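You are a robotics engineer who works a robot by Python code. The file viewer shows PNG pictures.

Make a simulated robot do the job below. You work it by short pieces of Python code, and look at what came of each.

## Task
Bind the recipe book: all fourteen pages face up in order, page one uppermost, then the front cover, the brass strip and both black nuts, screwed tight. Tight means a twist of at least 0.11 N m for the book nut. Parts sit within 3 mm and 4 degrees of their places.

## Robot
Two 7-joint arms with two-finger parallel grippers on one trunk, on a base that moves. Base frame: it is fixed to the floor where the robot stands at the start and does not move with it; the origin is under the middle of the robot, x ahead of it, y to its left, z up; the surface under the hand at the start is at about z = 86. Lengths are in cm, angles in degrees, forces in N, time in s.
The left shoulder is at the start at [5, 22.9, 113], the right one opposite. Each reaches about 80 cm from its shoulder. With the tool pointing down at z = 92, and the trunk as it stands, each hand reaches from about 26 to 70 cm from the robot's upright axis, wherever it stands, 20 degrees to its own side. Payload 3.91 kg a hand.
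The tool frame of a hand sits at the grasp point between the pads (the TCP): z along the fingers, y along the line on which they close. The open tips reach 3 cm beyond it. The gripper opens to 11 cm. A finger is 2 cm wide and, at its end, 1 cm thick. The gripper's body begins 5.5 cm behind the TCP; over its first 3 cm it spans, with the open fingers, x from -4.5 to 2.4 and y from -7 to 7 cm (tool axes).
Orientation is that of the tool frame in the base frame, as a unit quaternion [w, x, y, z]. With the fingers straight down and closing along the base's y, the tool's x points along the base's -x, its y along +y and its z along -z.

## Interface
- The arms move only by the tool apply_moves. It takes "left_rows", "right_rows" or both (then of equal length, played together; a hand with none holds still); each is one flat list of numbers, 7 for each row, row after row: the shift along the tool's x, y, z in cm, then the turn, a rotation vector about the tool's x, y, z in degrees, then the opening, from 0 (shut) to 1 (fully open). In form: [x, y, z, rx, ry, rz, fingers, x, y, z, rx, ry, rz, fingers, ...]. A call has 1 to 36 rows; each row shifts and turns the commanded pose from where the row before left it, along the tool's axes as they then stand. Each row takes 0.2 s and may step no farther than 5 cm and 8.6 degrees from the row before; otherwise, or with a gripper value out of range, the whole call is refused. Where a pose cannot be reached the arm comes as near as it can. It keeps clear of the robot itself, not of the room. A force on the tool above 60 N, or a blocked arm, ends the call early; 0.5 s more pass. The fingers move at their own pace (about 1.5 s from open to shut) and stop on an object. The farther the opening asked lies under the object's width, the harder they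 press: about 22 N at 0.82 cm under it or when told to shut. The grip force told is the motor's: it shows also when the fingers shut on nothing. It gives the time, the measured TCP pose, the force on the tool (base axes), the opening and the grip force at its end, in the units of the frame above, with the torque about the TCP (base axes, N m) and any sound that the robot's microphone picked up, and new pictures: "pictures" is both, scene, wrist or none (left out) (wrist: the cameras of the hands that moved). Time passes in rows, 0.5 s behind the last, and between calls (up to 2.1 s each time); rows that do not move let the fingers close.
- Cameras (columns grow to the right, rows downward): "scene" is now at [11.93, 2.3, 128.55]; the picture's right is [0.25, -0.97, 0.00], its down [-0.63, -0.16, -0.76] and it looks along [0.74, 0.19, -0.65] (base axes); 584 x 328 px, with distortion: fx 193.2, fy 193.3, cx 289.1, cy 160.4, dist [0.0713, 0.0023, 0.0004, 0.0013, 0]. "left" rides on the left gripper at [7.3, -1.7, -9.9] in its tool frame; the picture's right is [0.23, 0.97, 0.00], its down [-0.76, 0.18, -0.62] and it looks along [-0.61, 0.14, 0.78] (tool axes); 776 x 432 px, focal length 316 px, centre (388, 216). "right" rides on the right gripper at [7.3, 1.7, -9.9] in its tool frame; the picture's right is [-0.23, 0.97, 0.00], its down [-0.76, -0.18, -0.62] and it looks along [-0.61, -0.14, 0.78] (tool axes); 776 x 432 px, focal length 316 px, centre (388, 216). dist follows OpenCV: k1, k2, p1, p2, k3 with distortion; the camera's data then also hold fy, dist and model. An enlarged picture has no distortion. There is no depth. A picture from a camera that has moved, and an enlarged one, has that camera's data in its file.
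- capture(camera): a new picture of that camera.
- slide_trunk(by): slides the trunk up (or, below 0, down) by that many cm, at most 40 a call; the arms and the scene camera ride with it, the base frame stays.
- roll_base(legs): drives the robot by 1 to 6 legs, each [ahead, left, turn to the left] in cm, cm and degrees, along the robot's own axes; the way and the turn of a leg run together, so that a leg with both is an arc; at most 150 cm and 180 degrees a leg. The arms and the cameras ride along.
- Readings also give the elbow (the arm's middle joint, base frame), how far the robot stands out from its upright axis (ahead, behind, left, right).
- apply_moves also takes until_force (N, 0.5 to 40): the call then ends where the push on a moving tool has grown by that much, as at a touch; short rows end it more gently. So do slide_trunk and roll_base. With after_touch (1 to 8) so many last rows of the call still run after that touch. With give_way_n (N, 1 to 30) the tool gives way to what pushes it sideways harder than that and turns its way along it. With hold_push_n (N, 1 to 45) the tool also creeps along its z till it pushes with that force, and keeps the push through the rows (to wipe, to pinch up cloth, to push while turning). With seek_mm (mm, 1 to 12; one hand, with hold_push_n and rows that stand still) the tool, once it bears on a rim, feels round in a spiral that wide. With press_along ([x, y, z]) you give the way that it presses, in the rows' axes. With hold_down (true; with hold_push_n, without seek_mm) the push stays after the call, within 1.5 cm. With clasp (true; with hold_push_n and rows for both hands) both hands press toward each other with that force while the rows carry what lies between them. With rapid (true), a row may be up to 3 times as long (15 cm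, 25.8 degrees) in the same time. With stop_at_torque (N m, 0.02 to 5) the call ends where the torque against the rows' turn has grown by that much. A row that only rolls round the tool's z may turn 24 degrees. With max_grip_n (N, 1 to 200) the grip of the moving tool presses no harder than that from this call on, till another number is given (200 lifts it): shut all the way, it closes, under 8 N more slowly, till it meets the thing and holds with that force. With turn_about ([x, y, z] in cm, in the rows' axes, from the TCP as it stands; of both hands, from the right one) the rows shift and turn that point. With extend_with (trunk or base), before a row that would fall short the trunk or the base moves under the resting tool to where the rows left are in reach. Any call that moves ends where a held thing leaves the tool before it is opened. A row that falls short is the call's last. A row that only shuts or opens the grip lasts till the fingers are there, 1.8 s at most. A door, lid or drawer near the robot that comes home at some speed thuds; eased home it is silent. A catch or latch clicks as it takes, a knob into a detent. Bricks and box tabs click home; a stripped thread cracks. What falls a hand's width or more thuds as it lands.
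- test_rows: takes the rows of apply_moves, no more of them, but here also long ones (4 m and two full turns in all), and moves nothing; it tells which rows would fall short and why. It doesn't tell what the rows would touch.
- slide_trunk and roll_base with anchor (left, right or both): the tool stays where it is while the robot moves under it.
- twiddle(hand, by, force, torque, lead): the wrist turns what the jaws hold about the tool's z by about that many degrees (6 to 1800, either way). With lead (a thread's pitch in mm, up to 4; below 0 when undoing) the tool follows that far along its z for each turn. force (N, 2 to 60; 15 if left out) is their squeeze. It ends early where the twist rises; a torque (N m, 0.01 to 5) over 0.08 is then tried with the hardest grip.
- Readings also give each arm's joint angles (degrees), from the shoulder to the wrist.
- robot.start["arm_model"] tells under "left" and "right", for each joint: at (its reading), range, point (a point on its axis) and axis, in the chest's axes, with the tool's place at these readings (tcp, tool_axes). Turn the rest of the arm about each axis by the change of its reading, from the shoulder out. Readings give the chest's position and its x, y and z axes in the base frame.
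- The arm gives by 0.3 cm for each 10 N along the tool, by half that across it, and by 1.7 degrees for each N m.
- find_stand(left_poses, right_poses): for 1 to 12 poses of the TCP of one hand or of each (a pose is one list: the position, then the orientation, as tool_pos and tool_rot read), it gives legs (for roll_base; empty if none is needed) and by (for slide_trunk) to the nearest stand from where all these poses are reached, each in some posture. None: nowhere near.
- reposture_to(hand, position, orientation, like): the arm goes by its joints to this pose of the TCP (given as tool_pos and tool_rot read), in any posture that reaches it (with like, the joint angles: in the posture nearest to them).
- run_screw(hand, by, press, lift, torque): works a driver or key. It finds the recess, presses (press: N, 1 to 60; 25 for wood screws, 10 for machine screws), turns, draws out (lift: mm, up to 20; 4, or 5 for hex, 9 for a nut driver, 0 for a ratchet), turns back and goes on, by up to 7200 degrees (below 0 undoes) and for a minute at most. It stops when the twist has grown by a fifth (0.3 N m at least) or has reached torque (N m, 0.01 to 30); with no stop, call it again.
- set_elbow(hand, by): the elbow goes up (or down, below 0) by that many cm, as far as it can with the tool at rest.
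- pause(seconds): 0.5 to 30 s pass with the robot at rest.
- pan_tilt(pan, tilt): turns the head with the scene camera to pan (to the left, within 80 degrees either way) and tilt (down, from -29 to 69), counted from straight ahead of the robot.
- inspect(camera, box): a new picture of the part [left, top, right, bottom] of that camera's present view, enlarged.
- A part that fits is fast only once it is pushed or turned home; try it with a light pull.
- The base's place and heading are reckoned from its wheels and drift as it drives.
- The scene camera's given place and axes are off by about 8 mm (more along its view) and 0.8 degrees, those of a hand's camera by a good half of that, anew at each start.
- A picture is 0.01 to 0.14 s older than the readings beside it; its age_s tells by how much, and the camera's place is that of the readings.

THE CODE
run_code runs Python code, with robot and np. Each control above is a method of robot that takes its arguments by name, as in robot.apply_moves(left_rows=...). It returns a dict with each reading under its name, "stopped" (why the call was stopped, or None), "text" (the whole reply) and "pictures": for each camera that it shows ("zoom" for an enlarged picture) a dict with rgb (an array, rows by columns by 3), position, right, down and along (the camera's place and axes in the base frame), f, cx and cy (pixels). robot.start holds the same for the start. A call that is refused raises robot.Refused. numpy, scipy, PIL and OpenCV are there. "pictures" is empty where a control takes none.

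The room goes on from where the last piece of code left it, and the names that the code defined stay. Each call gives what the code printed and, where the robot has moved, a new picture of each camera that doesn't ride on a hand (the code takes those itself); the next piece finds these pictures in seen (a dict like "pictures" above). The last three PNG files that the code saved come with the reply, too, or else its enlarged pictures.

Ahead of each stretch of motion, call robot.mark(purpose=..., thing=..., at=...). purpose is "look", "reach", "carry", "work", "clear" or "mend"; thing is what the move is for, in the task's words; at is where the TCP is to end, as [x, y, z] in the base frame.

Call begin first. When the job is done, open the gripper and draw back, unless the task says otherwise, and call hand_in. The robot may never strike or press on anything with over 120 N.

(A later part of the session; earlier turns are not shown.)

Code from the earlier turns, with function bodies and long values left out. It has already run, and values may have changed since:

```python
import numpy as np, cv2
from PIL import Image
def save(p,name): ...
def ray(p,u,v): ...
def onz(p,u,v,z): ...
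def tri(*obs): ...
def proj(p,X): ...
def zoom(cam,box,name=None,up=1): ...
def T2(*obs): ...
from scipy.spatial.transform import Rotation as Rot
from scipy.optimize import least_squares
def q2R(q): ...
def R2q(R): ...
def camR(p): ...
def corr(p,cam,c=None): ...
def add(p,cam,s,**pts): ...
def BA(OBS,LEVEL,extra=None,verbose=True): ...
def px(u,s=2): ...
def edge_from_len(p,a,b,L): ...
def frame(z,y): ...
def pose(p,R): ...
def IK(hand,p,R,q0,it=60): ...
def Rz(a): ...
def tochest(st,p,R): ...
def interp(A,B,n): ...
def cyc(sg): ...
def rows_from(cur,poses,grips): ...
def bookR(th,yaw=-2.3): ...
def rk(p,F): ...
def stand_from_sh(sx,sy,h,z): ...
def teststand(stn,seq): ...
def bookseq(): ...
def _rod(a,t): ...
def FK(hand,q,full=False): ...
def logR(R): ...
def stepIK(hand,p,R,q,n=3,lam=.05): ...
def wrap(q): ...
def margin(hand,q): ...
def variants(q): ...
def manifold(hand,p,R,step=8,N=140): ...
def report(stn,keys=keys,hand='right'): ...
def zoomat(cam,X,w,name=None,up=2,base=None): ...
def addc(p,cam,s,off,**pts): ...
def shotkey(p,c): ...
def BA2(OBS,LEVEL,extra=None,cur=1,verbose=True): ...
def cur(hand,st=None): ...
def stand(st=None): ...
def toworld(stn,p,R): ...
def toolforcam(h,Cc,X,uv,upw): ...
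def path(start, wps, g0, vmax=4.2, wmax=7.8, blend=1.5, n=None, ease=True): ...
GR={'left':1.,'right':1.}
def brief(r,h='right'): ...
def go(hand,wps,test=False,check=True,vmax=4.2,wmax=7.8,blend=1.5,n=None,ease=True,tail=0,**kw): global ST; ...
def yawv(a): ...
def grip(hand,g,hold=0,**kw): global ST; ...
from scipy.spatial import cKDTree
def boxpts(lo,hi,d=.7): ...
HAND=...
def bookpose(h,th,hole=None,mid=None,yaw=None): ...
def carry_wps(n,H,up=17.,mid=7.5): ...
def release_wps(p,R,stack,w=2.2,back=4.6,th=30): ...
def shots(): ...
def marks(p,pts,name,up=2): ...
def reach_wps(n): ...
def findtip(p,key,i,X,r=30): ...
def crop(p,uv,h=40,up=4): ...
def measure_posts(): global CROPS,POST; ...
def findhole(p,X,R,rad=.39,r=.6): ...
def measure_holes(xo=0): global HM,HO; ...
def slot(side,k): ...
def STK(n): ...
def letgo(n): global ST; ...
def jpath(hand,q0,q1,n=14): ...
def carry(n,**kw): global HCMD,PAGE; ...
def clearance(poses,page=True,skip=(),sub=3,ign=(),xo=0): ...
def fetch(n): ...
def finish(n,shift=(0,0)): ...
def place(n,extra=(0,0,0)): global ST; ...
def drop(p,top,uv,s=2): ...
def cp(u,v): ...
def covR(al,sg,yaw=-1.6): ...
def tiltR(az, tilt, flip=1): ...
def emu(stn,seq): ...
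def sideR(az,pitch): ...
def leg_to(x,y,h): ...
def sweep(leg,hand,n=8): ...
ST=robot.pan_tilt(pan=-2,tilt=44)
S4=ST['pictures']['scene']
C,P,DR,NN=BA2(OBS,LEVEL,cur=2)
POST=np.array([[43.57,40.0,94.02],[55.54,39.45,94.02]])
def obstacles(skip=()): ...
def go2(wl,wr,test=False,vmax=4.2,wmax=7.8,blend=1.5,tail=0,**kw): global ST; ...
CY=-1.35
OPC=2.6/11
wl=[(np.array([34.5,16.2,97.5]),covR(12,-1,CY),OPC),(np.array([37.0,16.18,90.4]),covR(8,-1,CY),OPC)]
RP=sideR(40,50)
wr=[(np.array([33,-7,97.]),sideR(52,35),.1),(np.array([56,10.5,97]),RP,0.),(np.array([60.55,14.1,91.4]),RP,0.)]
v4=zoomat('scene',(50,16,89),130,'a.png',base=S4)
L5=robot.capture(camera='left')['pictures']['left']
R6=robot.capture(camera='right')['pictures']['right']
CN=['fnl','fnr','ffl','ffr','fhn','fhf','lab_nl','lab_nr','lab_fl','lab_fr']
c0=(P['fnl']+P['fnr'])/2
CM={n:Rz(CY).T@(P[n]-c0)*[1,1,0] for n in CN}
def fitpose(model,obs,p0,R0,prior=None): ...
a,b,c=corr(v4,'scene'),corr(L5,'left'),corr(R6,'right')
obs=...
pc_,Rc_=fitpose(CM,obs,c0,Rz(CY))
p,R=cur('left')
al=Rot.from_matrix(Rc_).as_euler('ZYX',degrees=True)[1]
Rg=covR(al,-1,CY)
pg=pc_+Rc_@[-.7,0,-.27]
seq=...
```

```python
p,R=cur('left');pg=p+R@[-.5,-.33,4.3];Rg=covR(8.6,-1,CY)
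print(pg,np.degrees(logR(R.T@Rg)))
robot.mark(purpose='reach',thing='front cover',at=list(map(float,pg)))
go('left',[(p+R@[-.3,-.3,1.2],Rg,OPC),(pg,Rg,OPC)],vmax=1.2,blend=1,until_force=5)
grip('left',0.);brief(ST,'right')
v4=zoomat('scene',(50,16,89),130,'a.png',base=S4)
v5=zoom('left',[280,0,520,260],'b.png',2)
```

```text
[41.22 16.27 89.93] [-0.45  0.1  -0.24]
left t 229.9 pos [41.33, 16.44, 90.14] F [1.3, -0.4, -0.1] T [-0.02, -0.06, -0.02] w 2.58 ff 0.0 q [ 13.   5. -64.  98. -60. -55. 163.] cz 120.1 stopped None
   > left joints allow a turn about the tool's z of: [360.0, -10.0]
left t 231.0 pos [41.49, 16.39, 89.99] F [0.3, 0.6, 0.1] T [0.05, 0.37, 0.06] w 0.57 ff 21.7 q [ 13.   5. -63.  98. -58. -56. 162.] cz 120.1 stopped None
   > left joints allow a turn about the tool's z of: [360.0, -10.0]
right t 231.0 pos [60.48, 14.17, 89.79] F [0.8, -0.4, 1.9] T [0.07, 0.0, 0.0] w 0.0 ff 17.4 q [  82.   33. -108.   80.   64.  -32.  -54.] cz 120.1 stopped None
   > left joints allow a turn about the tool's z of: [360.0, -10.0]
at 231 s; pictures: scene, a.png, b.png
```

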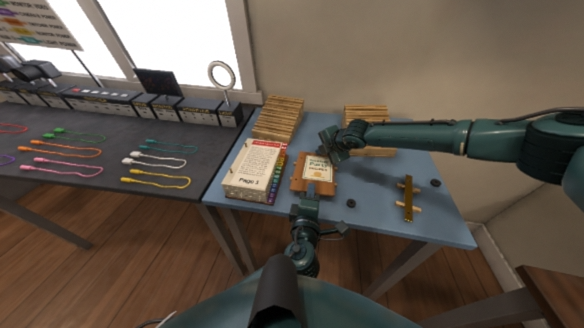

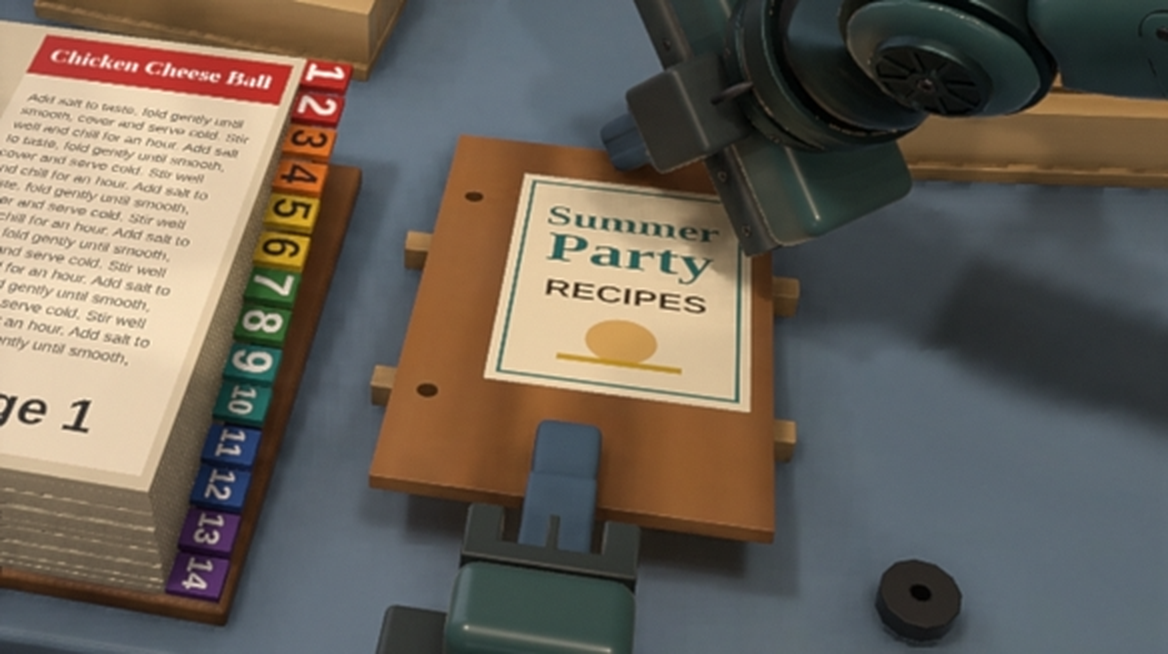

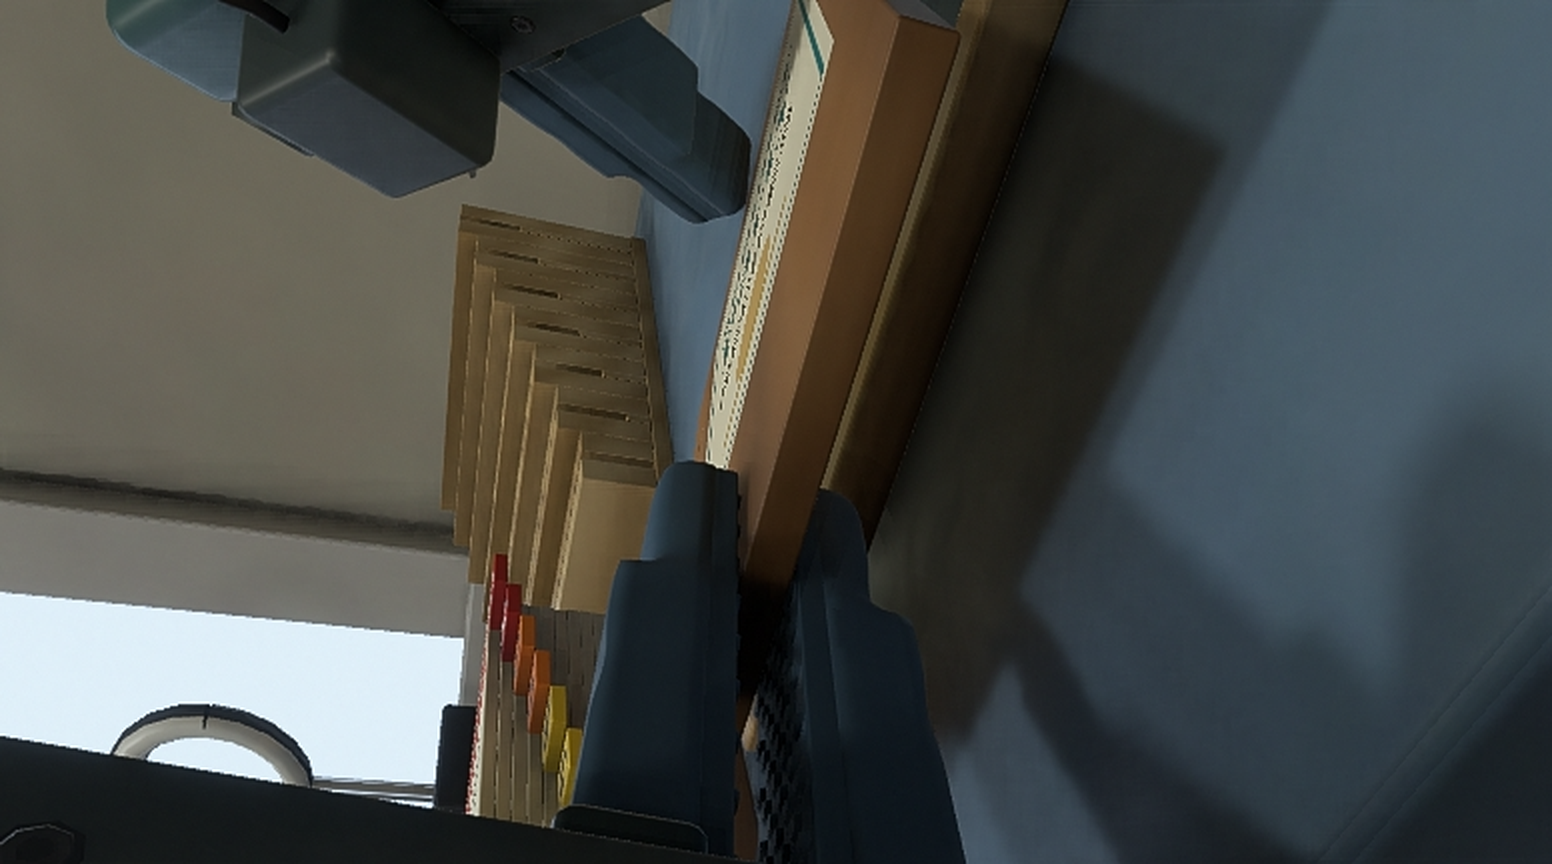

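```python
RO=toolforcam('right',np.array([55,10,120.]),(49.5,39.7,94),(388,80),np.array([1,-.2,0.2]))
print(RO)
p,R=cur('right');w=[(p+[-.5,-.5,4],R,0.),(RO[0],RO[1],3.6/11)]
ps=go('right',w,test=True)
robot.mark(purpose='clear',thing='front cover',at=list(map(float,RO[0])))
go('right',w,tail=1);brief(ST,'left')
R7=robot.capture(camera='right')['pictures']['right']
u1=zoomat('right',POST.mean(0),230,'a.png',base=R7)
u2=zoomat('scene',POST.mean(0),98,'b.png',base=S4)
```

```text
(array([ 48.93,  18.79, 113.67]), array([[ 0.99,  0.01,  0.12],
       [-0.08, -0.7 ,  0.71],
       [ 0.09, -0.71, -0.69]]))
8 every row is in reach
right t 233.2 pos [48.79, 18.33, 113.84] F [-0.5, -0.2, 0.0] T [0.01, 0.01, 0.0] w 3.63 ff 0.1 q [  99.   44.  -89.   99.  110.  -51. -115.] cz 120.16 stopped None
   > right joints allow a turn about the tool's z of: [320.0, -60.0]
left t 233.2 pos [41.39, 16.54, 90.05] F [0.1, -0.7, -0.5] T [0.01, 0.1, 0.0] w 0.57 ff 21.8 q [ 13.   5. -63.  98. -59. -55. 163.] cz 120.16 stopped None
   > right joints allow a turn about the tool's z of: [320.0, -60.0]
at 233 s; pictures: scene, a.png, b.png
```

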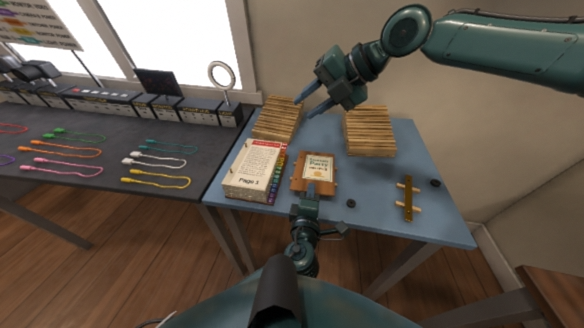

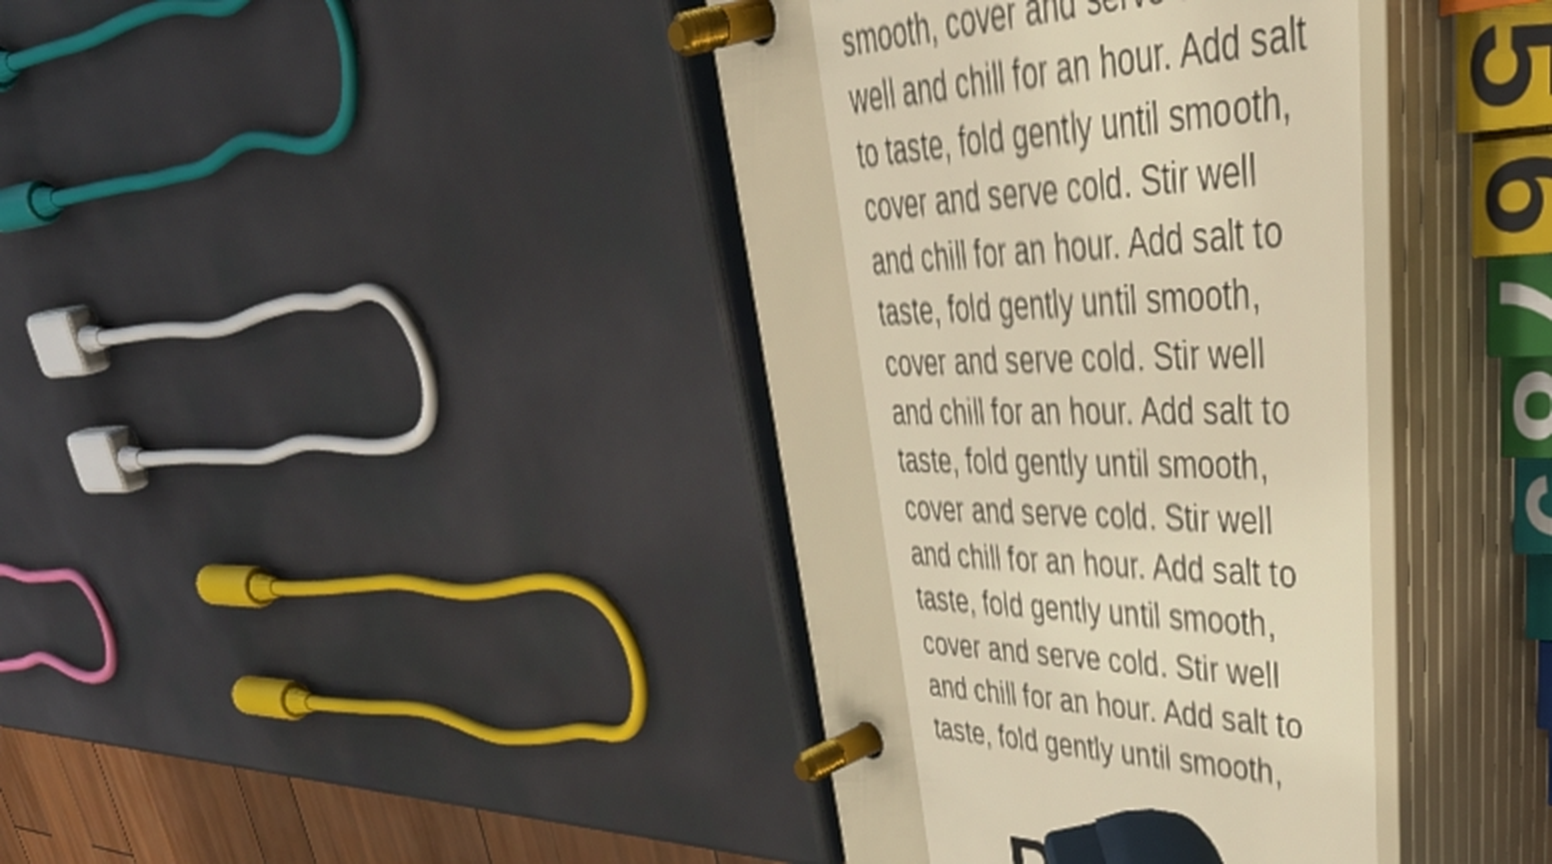

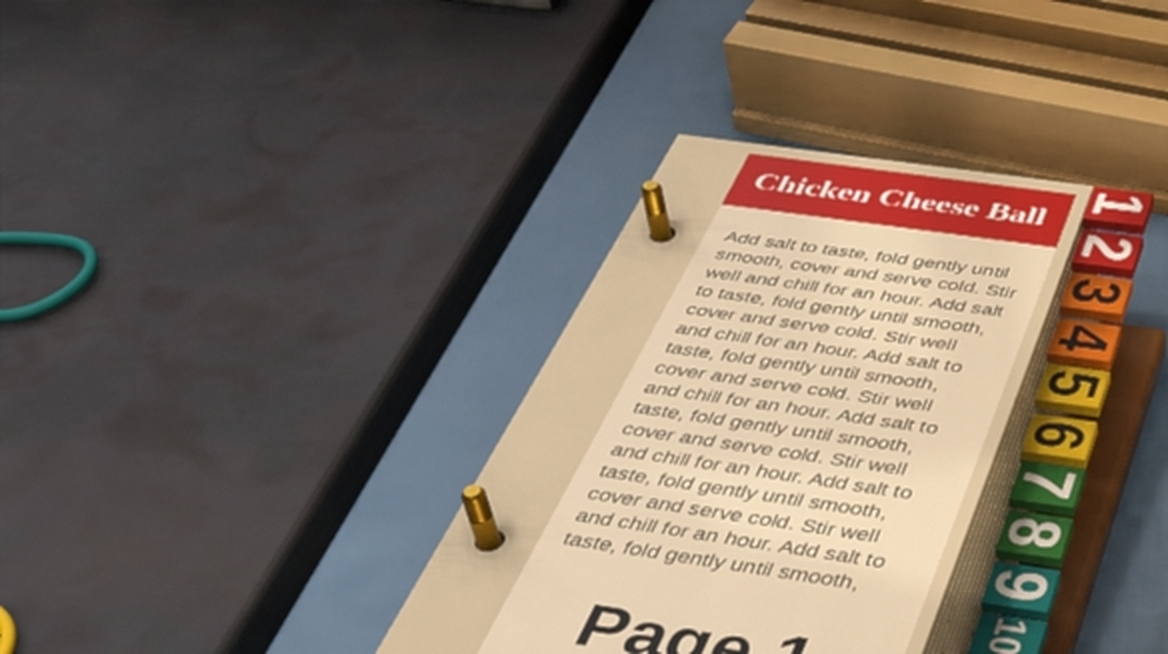

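```python
a,b=corr(u1,'right'),corr(u2,'scene')
pn,r1=T2((a,801,768,2),(b,472,490,2));pf,r2=T2((a,677,36,2),(b,651,185,2));print(pn,r1,pf,r2,np.linalg.norm(pf-pn))
POST=np.array([pn,pf]);d=pf-pn;BY=np.degrees(np.arctan2(d[1],d[0]));print(BY)
CH=np.array([-5.15,-.3,11.0])
Rh=covR(2,-1,BY);ph=POST.mean(0)+[0,0,2.3]-Rh@CH;print(ph)
p,R=cur('left')
w=[(p+[-.8,0,7.2],covR(3,-1,CY),0.),(ph+[0,-2,1.3],Rh,0.),(ph,Rh,0.)]
ps=go('left',w,test=True,vmax=3.5)
COV=boxpts((-6.4,-.3,.5),(6.4,.3,21.5));O=obstacles(('cover',))
print({k:round(min(cKDTree(v).query(x+COV@y.T)[0].min() for x,y in ps),1) for k,v in O.items()},clearance([cur('left')]+ps,page=False,skip=('cover',)))
robot.mark(purpose='carry',thing='front cover',at=list(map(float,ph)))
go('left',w,vmax=3.5,tail=2)
u3=zoomat('right',POST.mean(0)+[0,0,2],280,'a.png',base=R7)
u4=zoomat('scene',POST.mean(0)+[-1,-4,2],110,'b.png',base=S4)
u5=zoom('left',[240,0,560,300],'c.png',2)
```

```text
[43.65 40.28 94.17] [0.21, 0.21] [55.56 39.67 94.22] [0.21, 0.21] 11.921846430184738
-2.9448620694442407
[38.35 35.4  96.58]
9 every row is in reach
{'rackL': np.float64(5.6), 'rackR': np.float64(5.2), 'posts': np.float64(1.5), 'stack': np.float64(3.1), 'table': np.float64(2.6), 'strip': np.float64(17.4), 'n1': np.float64(5.7)} {('hand', 'table'): (1.4, 0.3), ('hand', 'stack'): (1.7, 9.0)}
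left t 235.5 pos [38.35, 35.37, 96.42] F [-0.9, -0.1, -1.6] T [0.03, 0.13, 0.02] w 0.57 ff 22.6 q [ -6.  27. -32. 124. -44. -32. 150.] cz 120.08 stopped None
   > left joints allow a turn about the tool's z of: [360.0, -90.0]
at 236 s; pictures: scene, a.png, b.png, c.png
```

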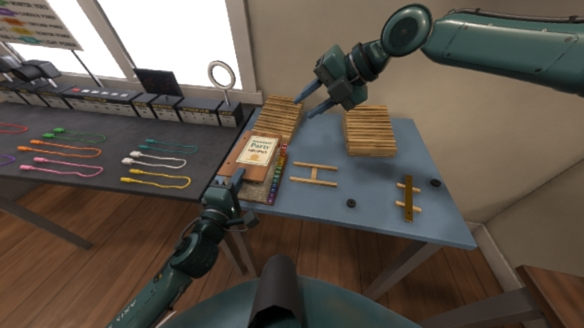

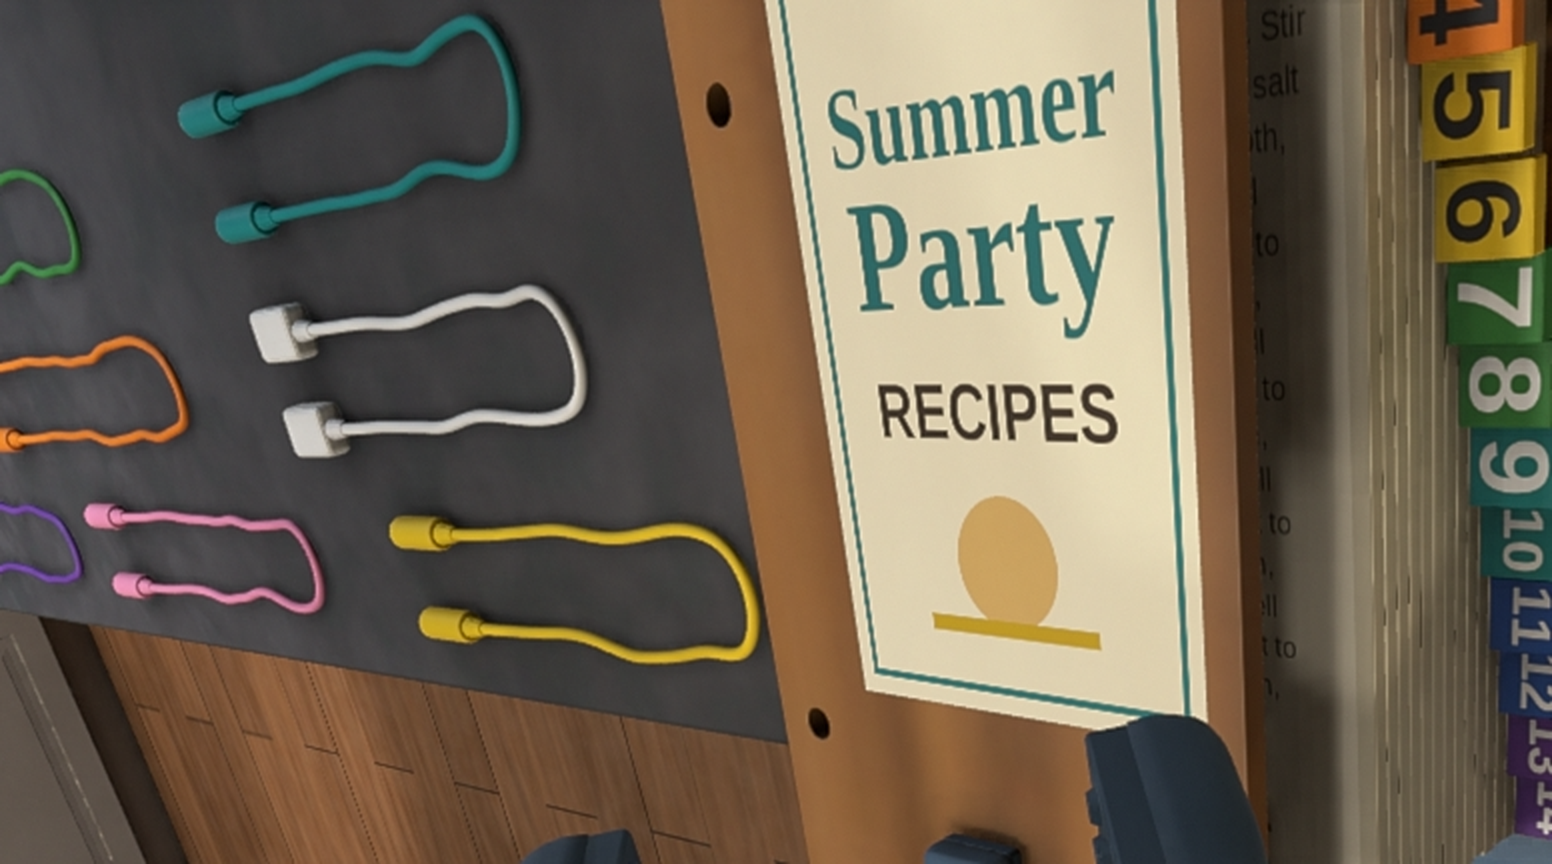

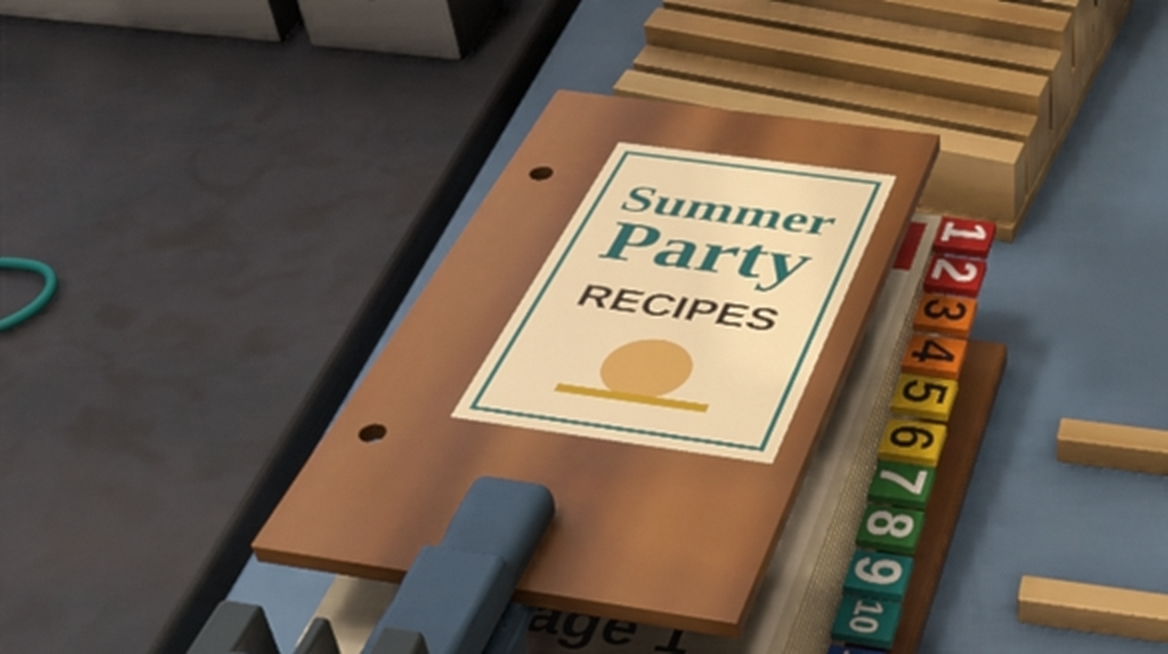

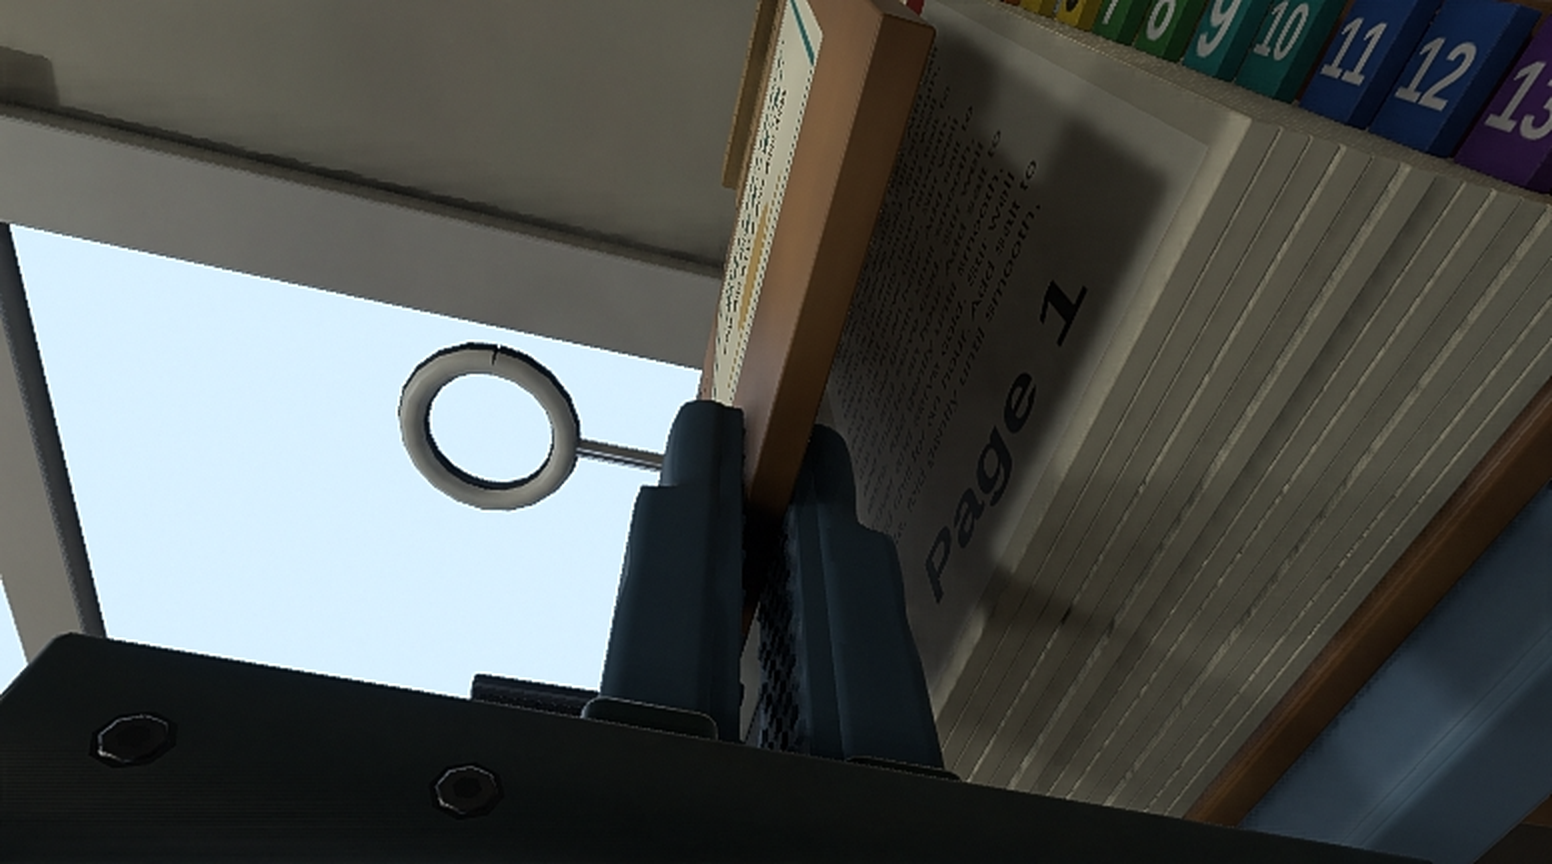

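```python
def regshift(p0,p1,pts,z,h=22):
    out=[]
    for (u,v),zz in zip(pts,z):
        X=onz(p0,px(u),px(v),zz);e1,e2=np.array([1,0,0.]),np.array([0,1,0.]);g=np.arange(-h,h+1)*.04
        def patch(p,ext):
            gg=np.arange(-h-ext,h+ext+1)*.04;G=X+gg[:,None,None]*e1+gg[None,:,None]*e2;d=G-p['position']
            U=p['cx']+p['f']*(d@p['right'])/(d@p['along']);V=p['cy']+p['f']*(d@p['down'])/(d@p['along'])
            return cv2.remap(p['rgb'],U.astype(np.float32),V.astype(np.float32),cv2.INTER_LINEAR).astype(np.float32)
        s=cv2.matchTemplate(patch(p1,10),patch(p0,0),cv2.TM_CCOEFF_NORMED);i,j=np.unravel_index(s.argmax(),s.shape)
        out.append([(i-10)*.04,(j-10)*.04,s.max()])
    return np.array(out)
a1,b1=corr(u3,'right'),corr(u4,'scene')
print(regshift(a,a1,[(75,342),(110,460),(240,585),(275,697),(1520,180)],[87,87,86.5,86.5,90.3]))
print(regshift(b,b1,[(1108,248),(1085,345),(1060,435),(1040,535),(790,60)],[91.9,91,90.2,89.4,89]))
hn,r1=T2((a1,819,723,2),(b1,372,432,2));hf,r2=T2((a1,719,105,2),(b1,540,173,2));print(hn,r1,hf,r2,np.linalg.norm(hf-hn))
ln,_=T2((a1,866,690,2),(b1,451,416,2))
p,R=cur('left');print(R.T@(hn-p),R.T@(hf-p),R.T@(ln-p))
print(pn-hn,pf-hf)
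for X,(ua,va),(ub,vb),(uc,vc),(ud,vd) in ((hn,(819,723),(372,432),(801,768),(472,490)),(hf,(719,105),(540,173),(677,36),(651,185))):
    dz=X[2]-94.2
    print('right only',onz(a,px(uc),px(vc),94.1)-onz(a1,px(ua),px(va),94.1+dz),'scene only',onz(b,px(ud),px(vd),94.1)-onz(b1,px(ub),px(vb),94.1+dz))
```

```text
[[0.   0.04 0.99]
 [0.   0.   0.99]
 [0.   0.   0.99]
 [0.   0.04 0.99]
 [0.   0.   0.24]]
[[0.   0.   0.95]
 [0.   0.   0.94]
 [0.   0.   0.95]
 [0.   0.   0.98]
 [0.08 0.28 0.97]]
[43.52 40.19 96.4 ] [0.19, 0.19] [55.44 39.6  95.97] [0.19, 0.19] 11.946737836636336
[-5.05 -0.15  4.94] [-4.99 -0.11 16.89] [-3.22 -0.19  5.92]
[ 0.13  0.09 -2.23] [ 0.12  0.07 -1.75]
right only [ 0.16  0.06 -2.2 ] scene only [ 0.1   0.05 -2.2 ]
right only [ 0.13  0.11 -1.77] scene only [ 0.12  0.06 -1.77]
at 236 s; pictures: none, as the robot has not moved
```

```python
p,R=cur('left');q=p+[.12,.08,0]
robot.mark(purpose='carry',thing='front cover',at=list(map(float,q-[0,0,2.3])))
ps=[(q-[0,0,z],R) for z in (.4,.8,1.05,1.3,1.55,1.8,2.05,2.3)]
ST=robot.apply_moves(left_rows=rows_from((p,R),ps,0.),until_force=4);brief(ST,'left')
u3=zoomat('right',POST.mean(0),280,'a.png',base=R7)
u4=zoomat('scene',POST.mean(0)+[-1,-4,0],110,'b.png',base=S4)
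u5=zoom('left',[240,0,560,300],'c.png',1)
```

```text
left t 237.5 pos [38.4, 35.42, 94.2] F [-0.8, 0.6, -1.2] T [0.01, 0.0, 0.01] w 0.57 ff 22.7 q [-10.  22. -28. 121. -47. -25. 150.] cz 120.13 stopped None
   > left joints allow a turn about the tool's z of: [360.0, -90.0]
at 238 s; pictures: scene, a.png, b.png, c.png
```

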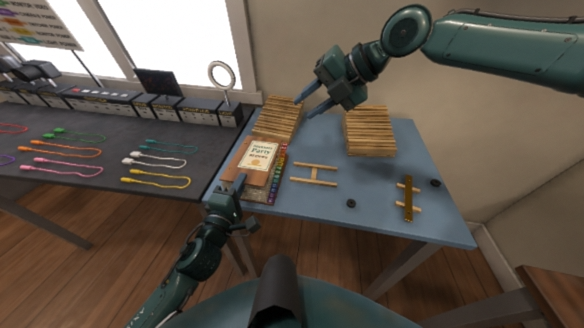

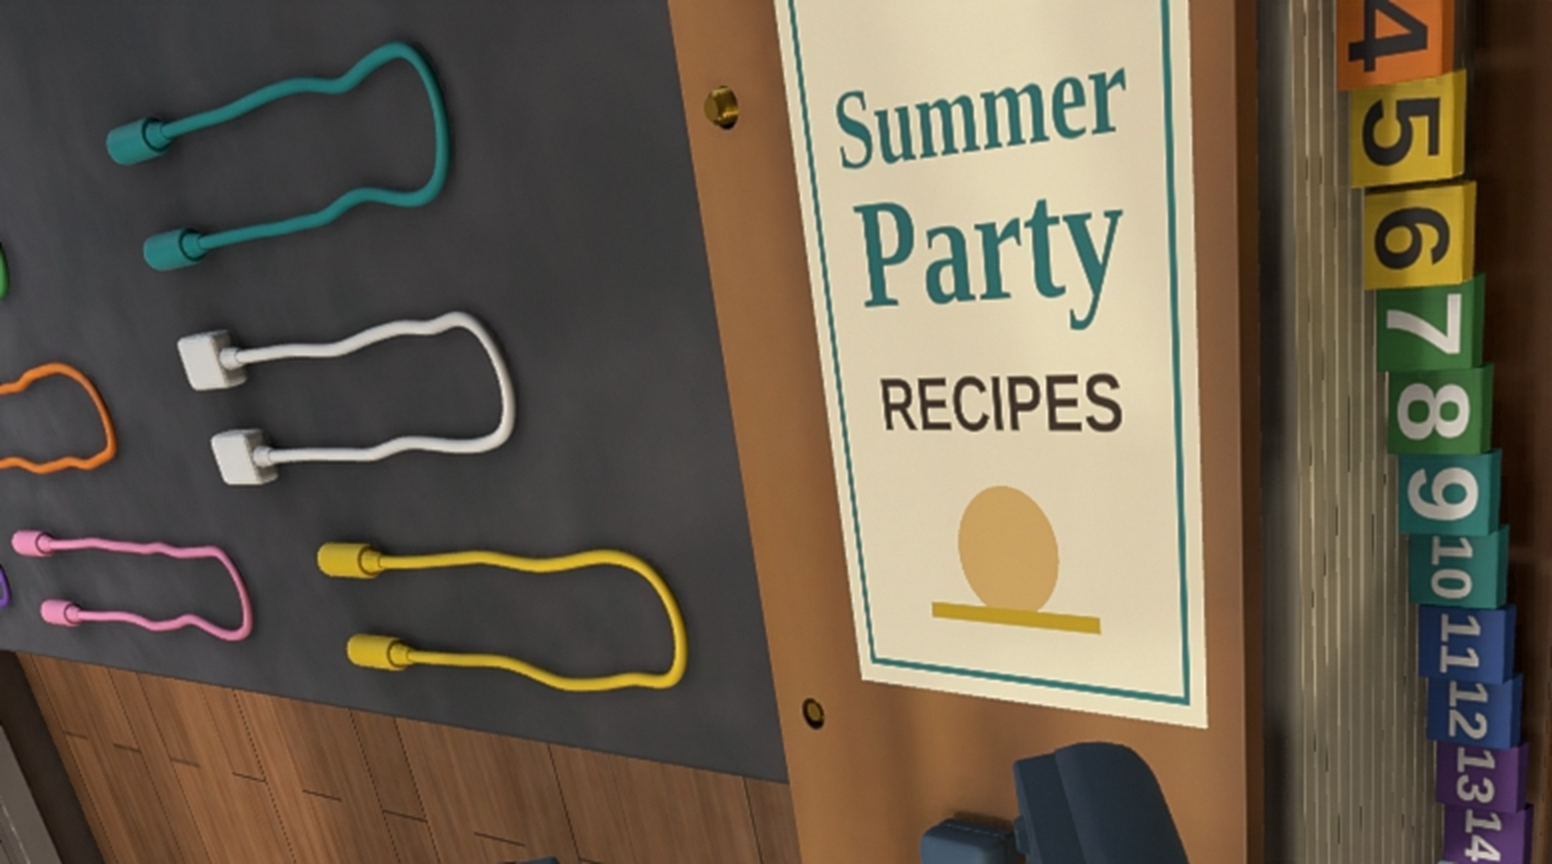

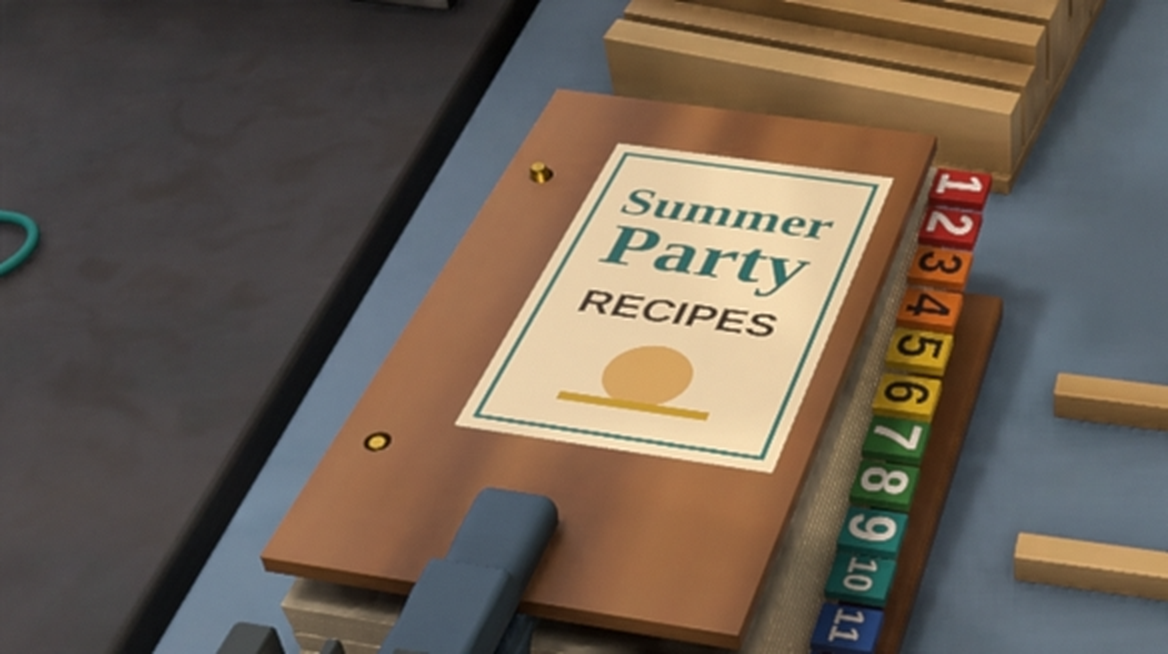

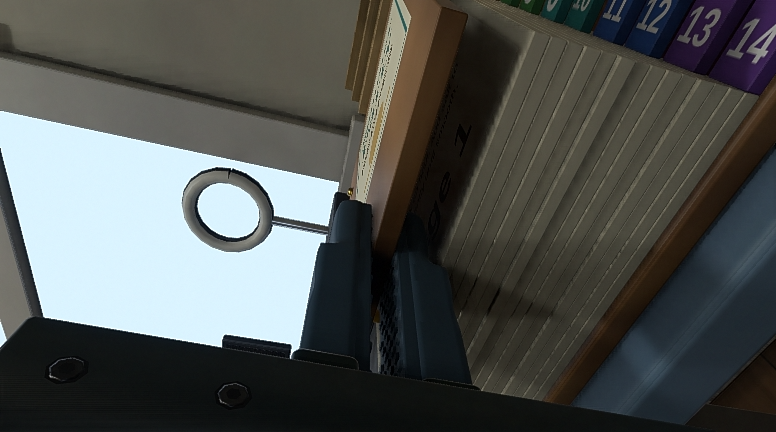

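```python
p,R=cur('left');g=1.1/11
robot.mark(purpose='clear',thing='front cover',at=list(map(float,p-R[:,2]*4.5)))
ps=[(p,R)]+[(p-R[:,2]*d+[0,0,.08],R) for d in (.5,1.2,2.0,2.8,3.8,4.5)]
ST=robot.apply_moves(left_rows=rows_from((p,R),ps,g));GR['left']=g;brief(ST,'left')
u3=zoomat('right',POST.mean(0),280,'a.png',base=R7)
u4=zoomat('scene',POST.mean(0)+[-1,-4,-2],110,'b.png',base=S4)
u5=zoom('left',[240,0,560,300],'c.png',1)
```

```text
left t 239.5 pos [33.74, 35.67, 94.6] F [0.2, -0.1, 0.9] T [-0.01, 0.02, 0.04] w 1.04 ff 0.1 q [-21.  21. -24. 127. -49. -21. 147.] cz 120.07 stopped None
   > left joints allow a turn about the tool's z of: [360.0, -100.0]
at 240 s; pictures: scene, a.png, b.png, c.png
```

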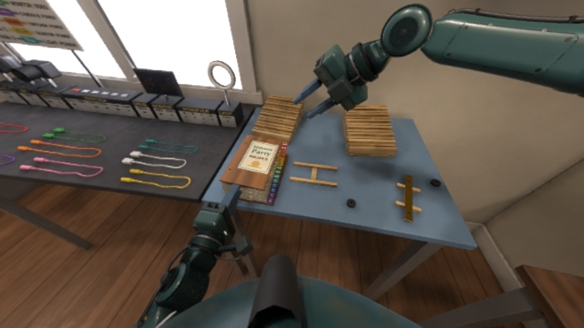

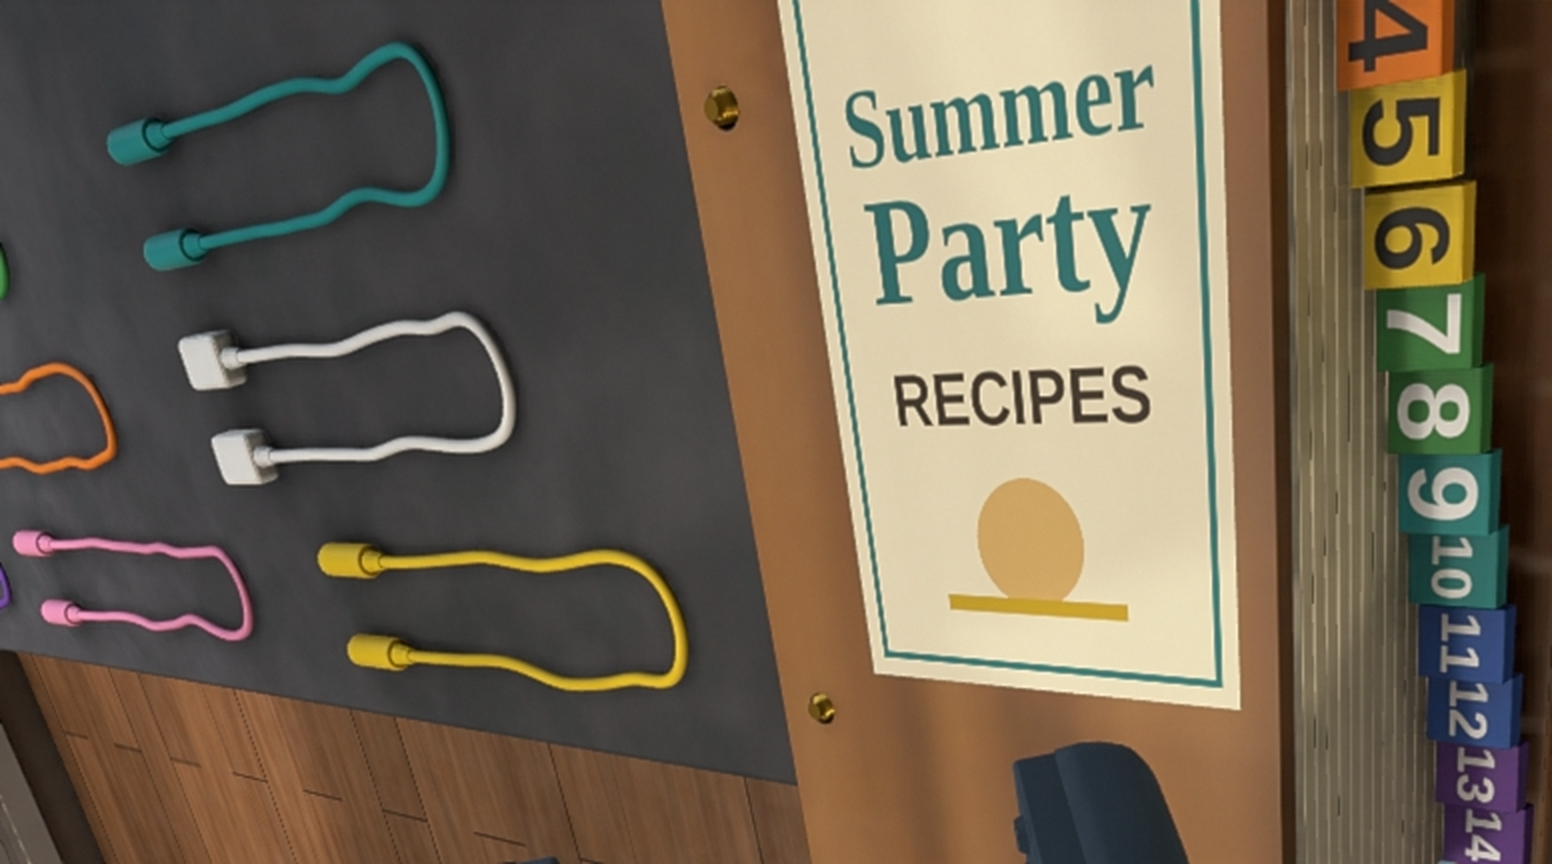

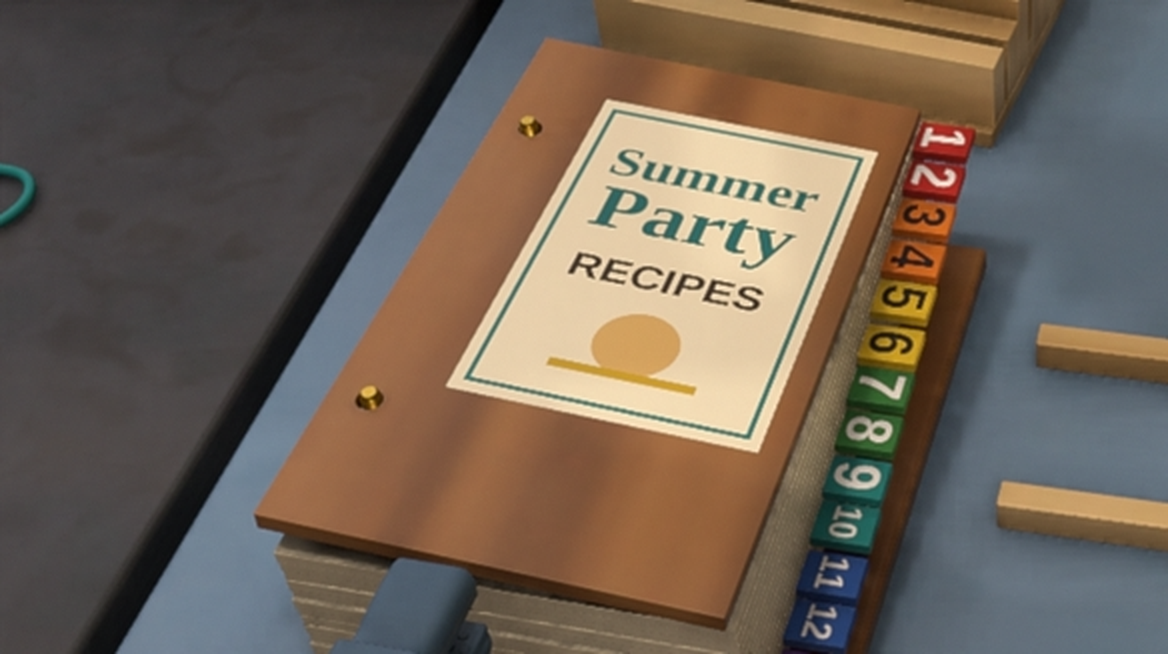

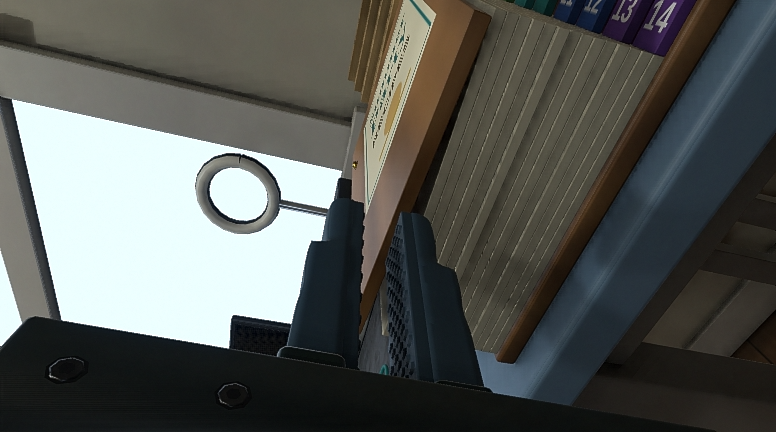

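```python
def mont(items,name,up):
    ims=[]
    for p,X,h in items:
        c,f=crop(p,proj(p,X),h,up*1);ims.append(cv2.resize(c,(480,480),interpolation=cv2.INTER_CUBIC))
    Image.fromarray(np.hstack(ims[:2]) if len(ims)<3 else np.vstack([np.hstack(ims[:2]),np.hstack(ims[2:])])).save(name)
q1=corr(zoomat('right',POST[0],128,base=R7),'right');q2=corr(zoomat('right',POST[1],128,base=R7),'right');q3=corr(zoomat('scene',POST.mean(0),97,base=S4),'scene')
def raw(p,X,h):
    u,v=proj(p,X);x,y=int(round(u)),int(round(v));im=cv2.copyMakeBorder(p['rgb'],100,100,100,100,cv2.BORDER_CONSTANT)
    return cv2.resize(im[y+100-h:y+100+h,x+100-h:x+100+h],(480,480),interpolation=cv2.INTER_CUBIC),(x-h,y-h,480/(2*h))
cs=[raw(q1,POST[0],40),raw(q2,POST[1],40),raw(q3,POST[0],20),raw(q3,POST[1],20)]
Image.fromarray(np.vstack([np.hstack([cs[0][0],cs[1][0]]),np.hstack([cs[2][0],cs[3][0]])])).save('a.png')
a1,b1=corr(u3,'right'),corr(u4,'scene')
for n,A_,B_ in (('lab_nl',(874,672),(446,385)),('lab_nr',(1241,710),(759,452))): print(n,*T2((a1,*A_,2),(b1,*B_,2)))
zoom('left',[320,120,460,260],'b.png',2);
```

```text
lab_nl [44.49 38.43 93.83] [0.2, 0.2]
lab_nr [43.97 29.48 93.08] [0.21, 0.21]
at 240 s; pictures: a.png, b.png
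```

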